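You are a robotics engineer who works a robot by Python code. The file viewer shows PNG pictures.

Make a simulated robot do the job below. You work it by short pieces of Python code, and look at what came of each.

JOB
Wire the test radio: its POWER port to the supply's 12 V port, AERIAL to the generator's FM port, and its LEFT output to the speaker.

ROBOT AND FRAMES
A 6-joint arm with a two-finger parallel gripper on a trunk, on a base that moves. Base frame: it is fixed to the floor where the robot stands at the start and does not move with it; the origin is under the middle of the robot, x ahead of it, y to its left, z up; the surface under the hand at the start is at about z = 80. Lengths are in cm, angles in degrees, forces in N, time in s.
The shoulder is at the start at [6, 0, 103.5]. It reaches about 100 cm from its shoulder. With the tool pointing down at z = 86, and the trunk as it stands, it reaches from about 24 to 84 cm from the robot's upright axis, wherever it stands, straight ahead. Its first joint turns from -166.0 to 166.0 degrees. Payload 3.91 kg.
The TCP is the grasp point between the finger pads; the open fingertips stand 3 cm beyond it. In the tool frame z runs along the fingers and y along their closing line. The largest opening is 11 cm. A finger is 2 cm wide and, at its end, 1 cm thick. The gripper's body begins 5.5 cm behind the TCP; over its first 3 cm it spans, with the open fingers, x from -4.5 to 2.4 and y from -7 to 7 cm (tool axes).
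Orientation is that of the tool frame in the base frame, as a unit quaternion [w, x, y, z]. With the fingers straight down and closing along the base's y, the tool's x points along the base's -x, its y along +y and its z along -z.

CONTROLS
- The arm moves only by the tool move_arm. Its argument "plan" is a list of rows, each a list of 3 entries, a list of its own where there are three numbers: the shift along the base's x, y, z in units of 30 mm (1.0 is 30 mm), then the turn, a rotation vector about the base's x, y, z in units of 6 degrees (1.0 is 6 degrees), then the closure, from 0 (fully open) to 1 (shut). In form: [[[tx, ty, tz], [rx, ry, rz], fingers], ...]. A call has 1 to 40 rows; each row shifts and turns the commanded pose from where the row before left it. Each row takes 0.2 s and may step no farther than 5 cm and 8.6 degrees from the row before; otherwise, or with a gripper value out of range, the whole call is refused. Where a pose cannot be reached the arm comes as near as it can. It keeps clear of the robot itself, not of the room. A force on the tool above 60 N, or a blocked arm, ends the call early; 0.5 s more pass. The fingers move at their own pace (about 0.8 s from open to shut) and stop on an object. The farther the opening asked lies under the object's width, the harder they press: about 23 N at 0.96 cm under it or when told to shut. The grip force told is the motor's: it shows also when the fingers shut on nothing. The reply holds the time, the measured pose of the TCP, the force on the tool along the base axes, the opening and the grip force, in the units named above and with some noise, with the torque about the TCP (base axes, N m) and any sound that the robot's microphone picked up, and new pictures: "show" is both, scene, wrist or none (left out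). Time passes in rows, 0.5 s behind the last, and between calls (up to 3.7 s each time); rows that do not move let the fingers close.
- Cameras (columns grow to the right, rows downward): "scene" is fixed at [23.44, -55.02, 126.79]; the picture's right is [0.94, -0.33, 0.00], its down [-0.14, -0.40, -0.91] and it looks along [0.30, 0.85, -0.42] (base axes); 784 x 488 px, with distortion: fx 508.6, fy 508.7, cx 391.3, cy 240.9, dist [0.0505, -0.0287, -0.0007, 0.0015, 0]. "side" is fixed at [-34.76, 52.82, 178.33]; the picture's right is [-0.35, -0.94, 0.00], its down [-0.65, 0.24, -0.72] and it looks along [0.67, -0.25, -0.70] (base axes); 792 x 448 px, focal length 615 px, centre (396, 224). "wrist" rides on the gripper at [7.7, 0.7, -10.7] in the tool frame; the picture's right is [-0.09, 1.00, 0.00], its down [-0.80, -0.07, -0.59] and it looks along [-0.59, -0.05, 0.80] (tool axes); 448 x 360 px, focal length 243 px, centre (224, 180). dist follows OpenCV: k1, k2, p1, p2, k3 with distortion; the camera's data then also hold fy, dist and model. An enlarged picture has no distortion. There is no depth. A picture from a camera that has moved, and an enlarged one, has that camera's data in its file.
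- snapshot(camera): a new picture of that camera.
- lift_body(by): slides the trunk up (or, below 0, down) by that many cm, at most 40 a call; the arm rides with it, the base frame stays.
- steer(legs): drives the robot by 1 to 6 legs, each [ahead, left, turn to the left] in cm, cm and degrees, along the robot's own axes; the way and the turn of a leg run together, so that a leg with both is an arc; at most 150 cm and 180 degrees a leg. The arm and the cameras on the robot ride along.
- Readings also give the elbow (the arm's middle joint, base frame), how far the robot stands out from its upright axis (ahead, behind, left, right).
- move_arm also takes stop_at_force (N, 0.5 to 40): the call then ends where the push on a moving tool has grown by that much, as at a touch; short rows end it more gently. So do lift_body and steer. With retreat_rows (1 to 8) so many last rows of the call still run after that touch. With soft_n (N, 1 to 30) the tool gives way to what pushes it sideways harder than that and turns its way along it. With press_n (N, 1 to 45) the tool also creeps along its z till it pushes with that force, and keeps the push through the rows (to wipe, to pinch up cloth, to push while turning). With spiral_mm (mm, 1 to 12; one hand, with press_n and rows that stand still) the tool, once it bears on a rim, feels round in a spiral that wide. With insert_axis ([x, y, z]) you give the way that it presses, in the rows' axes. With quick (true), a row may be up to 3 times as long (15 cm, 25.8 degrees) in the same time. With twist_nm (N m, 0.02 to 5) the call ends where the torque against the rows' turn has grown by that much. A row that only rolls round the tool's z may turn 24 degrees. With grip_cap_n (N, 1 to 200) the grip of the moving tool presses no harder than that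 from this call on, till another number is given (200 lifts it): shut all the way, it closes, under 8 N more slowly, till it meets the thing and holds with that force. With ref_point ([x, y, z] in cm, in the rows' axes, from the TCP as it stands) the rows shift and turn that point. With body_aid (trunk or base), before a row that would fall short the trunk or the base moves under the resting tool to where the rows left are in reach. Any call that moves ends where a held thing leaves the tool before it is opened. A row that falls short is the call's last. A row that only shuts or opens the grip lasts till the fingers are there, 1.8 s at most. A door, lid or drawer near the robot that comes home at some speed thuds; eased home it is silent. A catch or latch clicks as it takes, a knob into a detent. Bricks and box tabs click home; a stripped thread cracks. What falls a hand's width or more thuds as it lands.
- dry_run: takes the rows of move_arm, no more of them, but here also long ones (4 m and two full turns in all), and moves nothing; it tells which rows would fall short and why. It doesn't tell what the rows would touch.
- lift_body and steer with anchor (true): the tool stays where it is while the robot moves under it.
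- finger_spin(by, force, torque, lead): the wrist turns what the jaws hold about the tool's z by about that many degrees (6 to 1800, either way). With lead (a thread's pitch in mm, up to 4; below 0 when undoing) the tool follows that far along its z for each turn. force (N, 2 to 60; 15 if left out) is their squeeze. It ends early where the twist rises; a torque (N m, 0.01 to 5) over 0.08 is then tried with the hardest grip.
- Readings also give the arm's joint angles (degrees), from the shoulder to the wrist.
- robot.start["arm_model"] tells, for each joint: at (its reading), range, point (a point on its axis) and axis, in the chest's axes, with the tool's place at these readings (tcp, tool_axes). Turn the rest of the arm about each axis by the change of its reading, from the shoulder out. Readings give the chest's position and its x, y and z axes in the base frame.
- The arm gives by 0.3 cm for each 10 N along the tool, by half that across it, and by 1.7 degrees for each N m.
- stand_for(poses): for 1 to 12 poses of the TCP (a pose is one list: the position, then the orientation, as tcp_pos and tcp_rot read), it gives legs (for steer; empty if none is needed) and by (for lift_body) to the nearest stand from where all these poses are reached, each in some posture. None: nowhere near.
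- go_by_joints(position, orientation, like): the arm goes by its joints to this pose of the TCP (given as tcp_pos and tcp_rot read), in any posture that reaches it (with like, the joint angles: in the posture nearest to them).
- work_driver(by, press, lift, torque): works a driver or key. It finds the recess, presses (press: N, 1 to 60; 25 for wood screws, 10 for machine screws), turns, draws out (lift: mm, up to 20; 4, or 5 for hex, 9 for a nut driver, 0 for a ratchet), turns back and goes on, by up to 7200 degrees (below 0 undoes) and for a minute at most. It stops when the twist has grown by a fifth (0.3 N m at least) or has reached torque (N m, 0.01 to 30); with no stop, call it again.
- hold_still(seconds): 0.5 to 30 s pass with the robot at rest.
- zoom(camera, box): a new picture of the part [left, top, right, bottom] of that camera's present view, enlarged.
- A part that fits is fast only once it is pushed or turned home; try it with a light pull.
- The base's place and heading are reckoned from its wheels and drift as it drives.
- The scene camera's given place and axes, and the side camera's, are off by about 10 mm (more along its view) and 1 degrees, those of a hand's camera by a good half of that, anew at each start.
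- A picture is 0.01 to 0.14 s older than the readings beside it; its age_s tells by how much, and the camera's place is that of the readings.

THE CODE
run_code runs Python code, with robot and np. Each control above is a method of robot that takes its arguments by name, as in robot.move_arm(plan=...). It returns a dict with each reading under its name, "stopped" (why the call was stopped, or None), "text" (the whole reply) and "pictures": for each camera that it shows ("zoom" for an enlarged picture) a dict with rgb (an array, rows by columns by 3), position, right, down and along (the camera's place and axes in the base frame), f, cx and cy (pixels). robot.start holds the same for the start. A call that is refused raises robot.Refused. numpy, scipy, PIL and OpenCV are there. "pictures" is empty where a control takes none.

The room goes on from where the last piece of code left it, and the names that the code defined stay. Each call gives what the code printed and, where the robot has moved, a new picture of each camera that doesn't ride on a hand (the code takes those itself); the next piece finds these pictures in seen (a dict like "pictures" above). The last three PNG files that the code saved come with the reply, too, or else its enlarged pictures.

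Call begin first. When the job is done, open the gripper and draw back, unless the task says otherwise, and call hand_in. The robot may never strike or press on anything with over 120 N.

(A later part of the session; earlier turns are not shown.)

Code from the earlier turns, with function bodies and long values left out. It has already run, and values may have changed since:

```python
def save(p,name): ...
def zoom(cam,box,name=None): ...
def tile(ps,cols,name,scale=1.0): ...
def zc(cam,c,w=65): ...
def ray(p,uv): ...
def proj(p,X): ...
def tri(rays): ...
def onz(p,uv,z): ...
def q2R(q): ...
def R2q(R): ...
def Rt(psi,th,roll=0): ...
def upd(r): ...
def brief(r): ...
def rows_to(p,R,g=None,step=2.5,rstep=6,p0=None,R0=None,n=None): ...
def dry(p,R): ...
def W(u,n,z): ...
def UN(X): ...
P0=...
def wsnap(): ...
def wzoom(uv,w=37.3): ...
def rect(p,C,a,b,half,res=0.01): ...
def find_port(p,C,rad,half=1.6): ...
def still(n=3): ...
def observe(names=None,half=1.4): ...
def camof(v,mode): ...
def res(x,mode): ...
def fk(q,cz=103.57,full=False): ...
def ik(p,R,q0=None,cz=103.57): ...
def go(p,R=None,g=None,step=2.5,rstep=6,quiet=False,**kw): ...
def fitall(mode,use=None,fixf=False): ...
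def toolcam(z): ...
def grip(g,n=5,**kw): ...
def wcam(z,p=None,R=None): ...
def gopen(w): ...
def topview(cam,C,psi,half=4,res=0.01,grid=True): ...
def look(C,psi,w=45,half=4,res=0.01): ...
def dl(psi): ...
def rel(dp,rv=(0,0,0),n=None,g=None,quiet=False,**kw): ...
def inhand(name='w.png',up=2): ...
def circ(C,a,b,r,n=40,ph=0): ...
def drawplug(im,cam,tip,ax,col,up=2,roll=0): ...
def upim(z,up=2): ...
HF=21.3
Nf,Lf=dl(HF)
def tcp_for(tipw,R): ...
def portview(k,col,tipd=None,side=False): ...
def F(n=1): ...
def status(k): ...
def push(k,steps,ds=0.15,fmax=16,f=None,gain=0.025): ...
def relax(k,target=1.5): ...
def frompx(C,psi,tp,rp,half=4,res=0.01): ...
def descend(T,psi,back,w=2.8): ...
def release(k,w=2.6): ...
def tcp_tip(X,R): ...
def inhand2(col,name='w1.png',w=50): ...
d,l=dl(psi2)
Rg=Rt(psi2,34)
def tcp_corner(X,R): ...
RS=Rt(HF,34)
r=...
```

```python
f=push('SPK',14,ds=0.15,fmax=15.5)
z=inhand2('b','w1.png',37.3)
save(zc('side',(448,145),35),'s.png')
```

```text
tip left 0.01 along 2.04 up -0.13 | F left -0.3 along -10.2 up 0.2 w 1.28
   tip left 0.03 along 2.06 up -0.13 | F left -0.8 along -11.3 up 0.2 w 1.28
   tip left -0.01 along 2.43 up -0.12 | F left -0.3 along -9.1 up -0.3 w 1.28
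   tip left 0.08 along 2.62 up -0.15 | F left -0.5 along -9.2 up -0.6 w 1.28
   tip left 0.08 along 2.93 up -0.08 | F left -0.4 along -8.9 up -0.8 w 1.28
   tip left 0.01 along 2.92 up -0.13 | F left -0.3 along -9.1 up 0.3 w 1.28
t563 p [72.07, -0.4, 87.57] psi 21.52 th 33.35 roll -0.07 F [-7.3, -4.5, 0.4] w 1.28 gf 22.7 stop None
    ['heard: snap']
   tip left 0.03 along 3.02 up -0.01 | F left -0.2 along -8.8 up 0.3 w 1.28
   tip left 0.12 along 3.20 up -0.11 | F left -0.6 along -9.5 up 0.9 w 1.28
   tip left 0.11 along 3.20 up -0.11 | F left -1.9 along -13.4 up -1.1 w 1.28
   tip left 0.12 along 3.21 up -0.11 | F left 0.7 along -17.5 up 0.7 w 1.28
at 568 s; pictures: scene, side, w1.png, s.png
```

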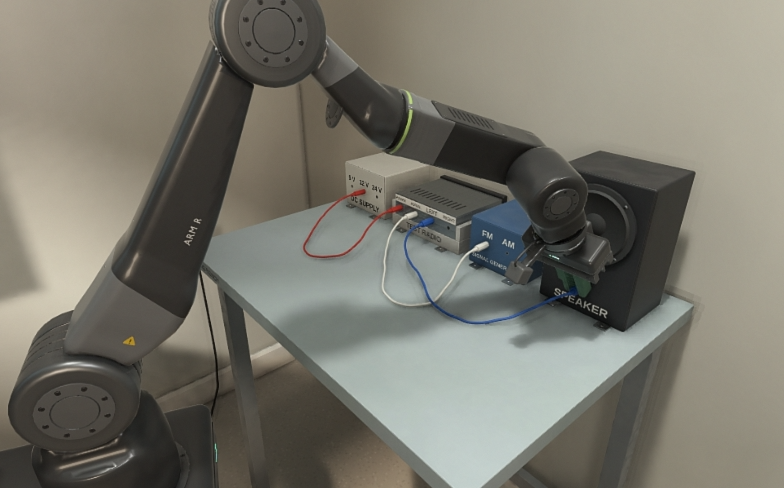

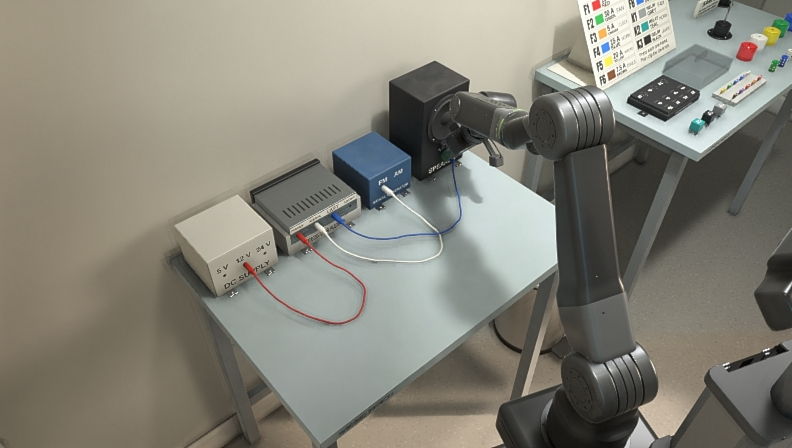

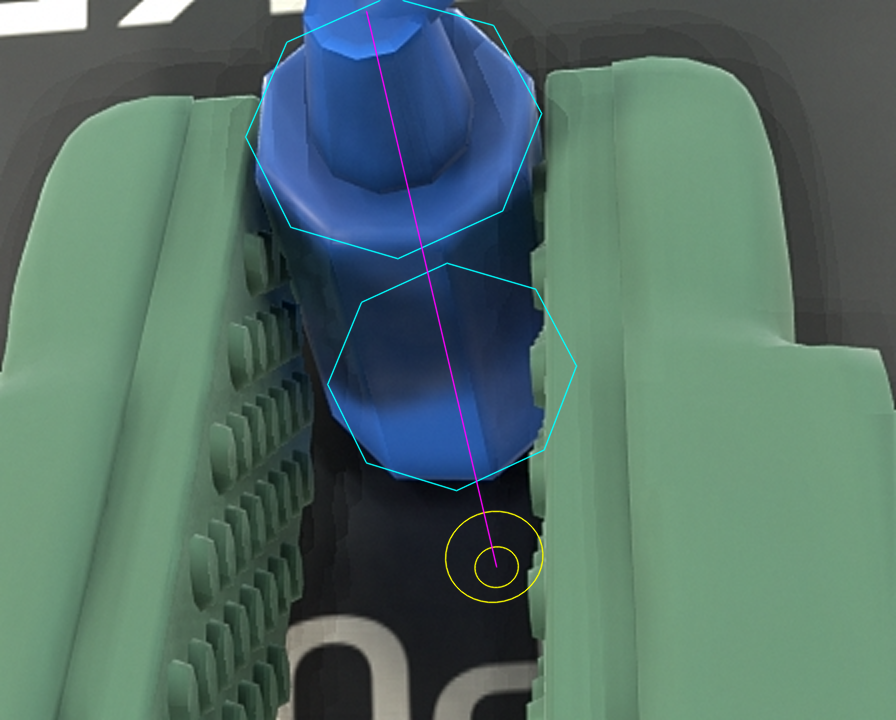

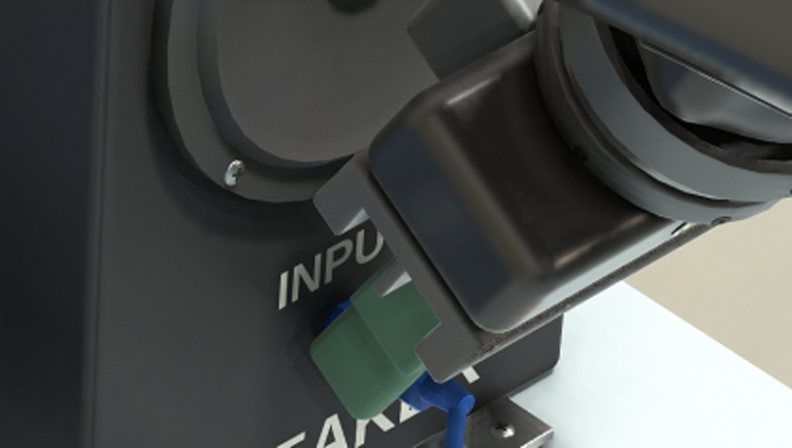

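```python
relax('SPK',2.0)
rel(0.07*Nf,n=1,quiet=True);status('SPK')
grip(gopen(2.8),5)
r=rel(-3.5*RS[:,2],n=7,stop_at_force=4)
if not r['stopped']:
    r=rel(-6*Nf+[0,0,8],n=8)
    r=go(W(22,-22,112),Rt(HF,0),g=0.0)
s0=robot.snapshot(camera='scene')['pictures']['scene']
zs=[zc('scene',proj(s0,P0[k]+[0,0,1.4]-Nf*1.2),45) for k in ['12V','AERIAL','FM','SPK']]
tile(zs,2,'a.png')
```

```text
tip left 0.11 along 3.21 up -0.12 | F left -0.3 along -11.9 up -1.1 w 1.28
   tip left 0.10 along 3.21 up -0.10 | F left 0.2 along -5.4 up 0.9 w 1.28
   tip left 0.10 along 3.21 up -0.10 | F left -1.1 along -0.8 up -0.8 w 1.28
   tip left 0.12 along 3.22 up -0.09 | F left -1.1 along 0.1 up -0.3 w 1.28
   tip left 0.12 along 3.21 up -0.08 | F left 1.0 along 1.7 up -0.5 w 1.28
   tip left 0.13 along 3.21 up -0.08 | F left -0.1 along 0.5 up 0.0 w 1.28
t577 p [72.34, -0.3, 87.45] psi 21.55 th 33.73 roll -0.03 F [-0.4, -0.1, -0.7] w 2.76 gf 0.0 stop None
t579 p [70.43, -1.04, 90.24] psi 21.55 th 33.73 roll -0.03 F [-1.0, 0.2, -0.7] w 2.76 gf 0.1 stop None
t581 p [64.81, -3.27, 98.28] psi 21.55 th 33.73 roll -0.03 F [-0.4, 0.6, -0.1] w 2.76 gf 0.1 stop None
t584 p [46.19, 12.27, 111.86] psi 21.09 th 0.20 roll -0.15 F [0.3, 0.4, 0.0] w 10.97 gf 0.1 stop None
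at 584 s; pictures: scene, side, a.png
```

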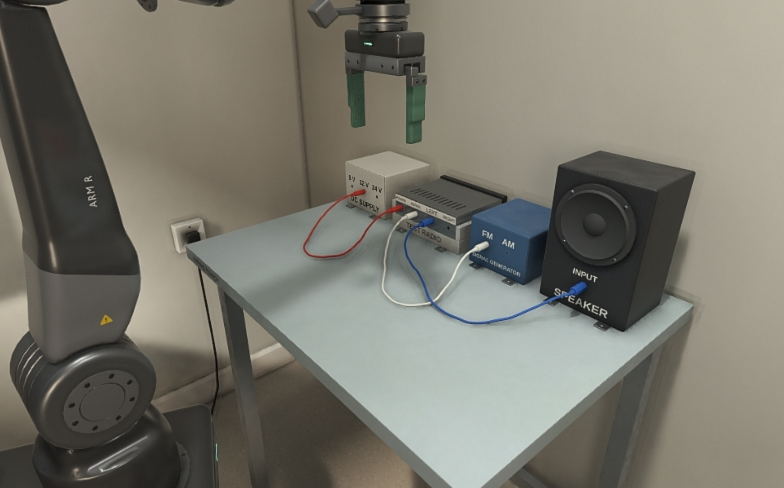

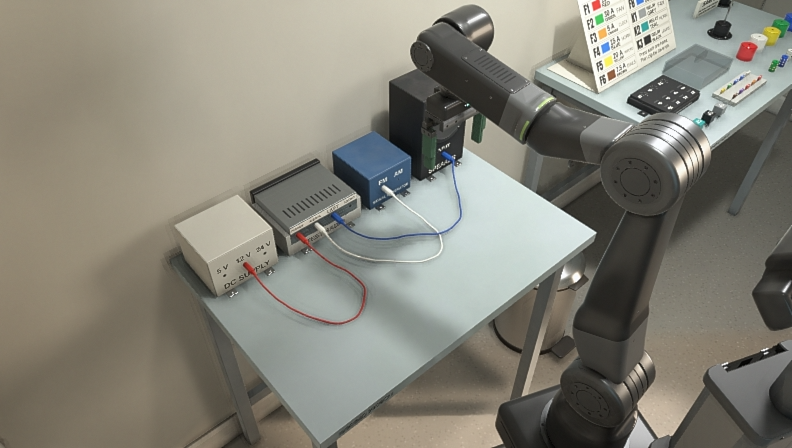

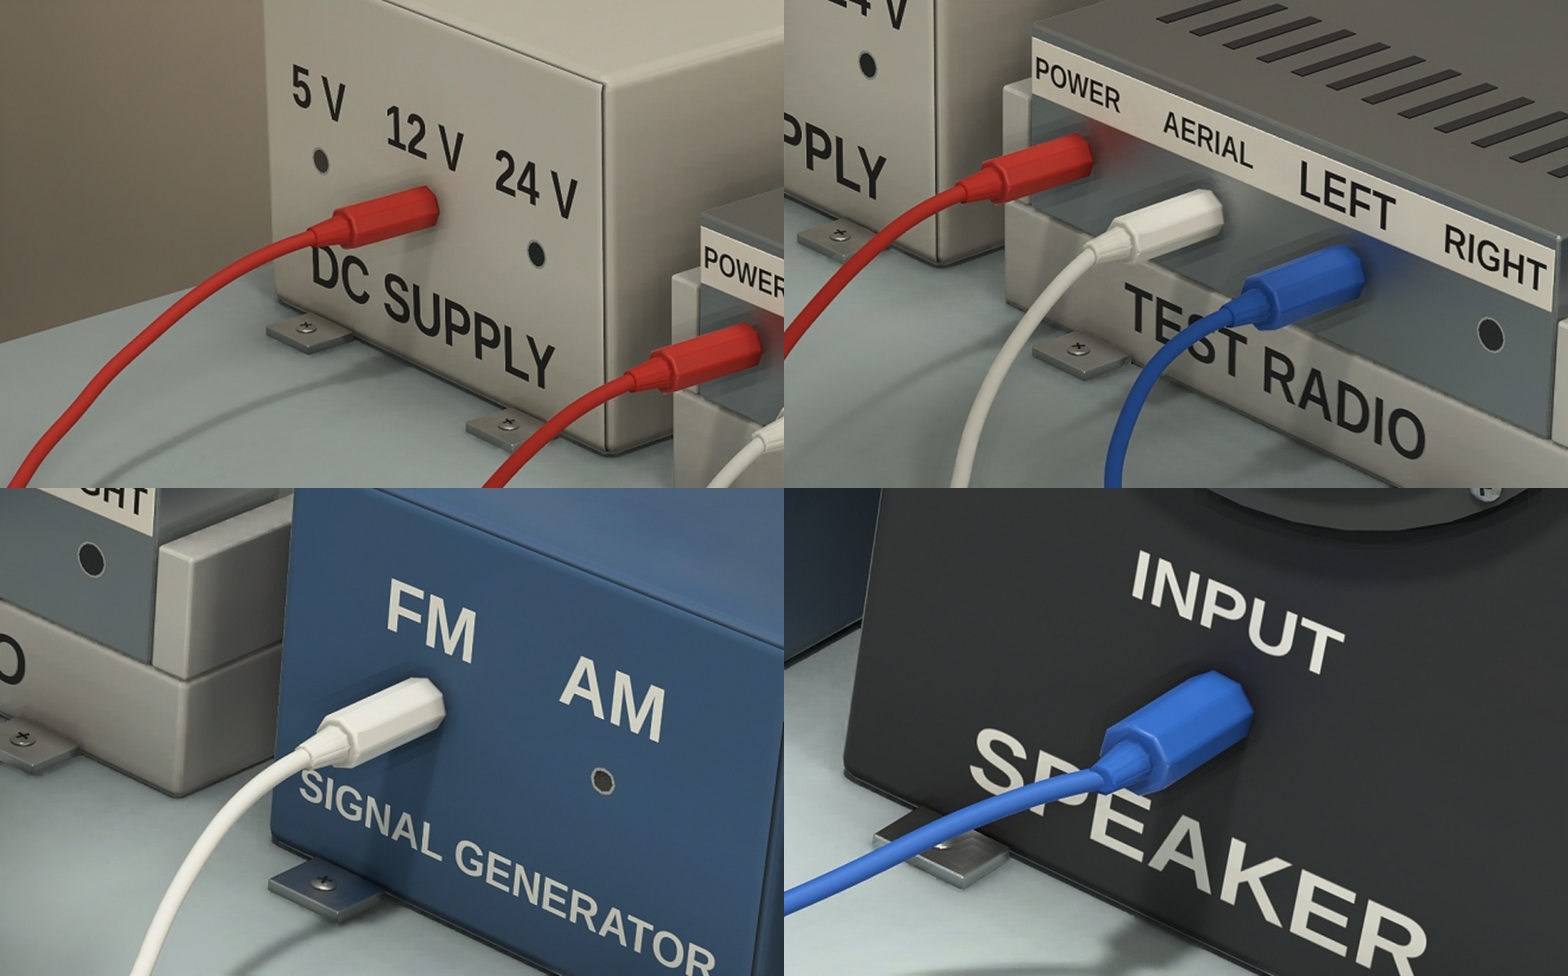

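Request:
hand_in()

```text
Handed in.
```

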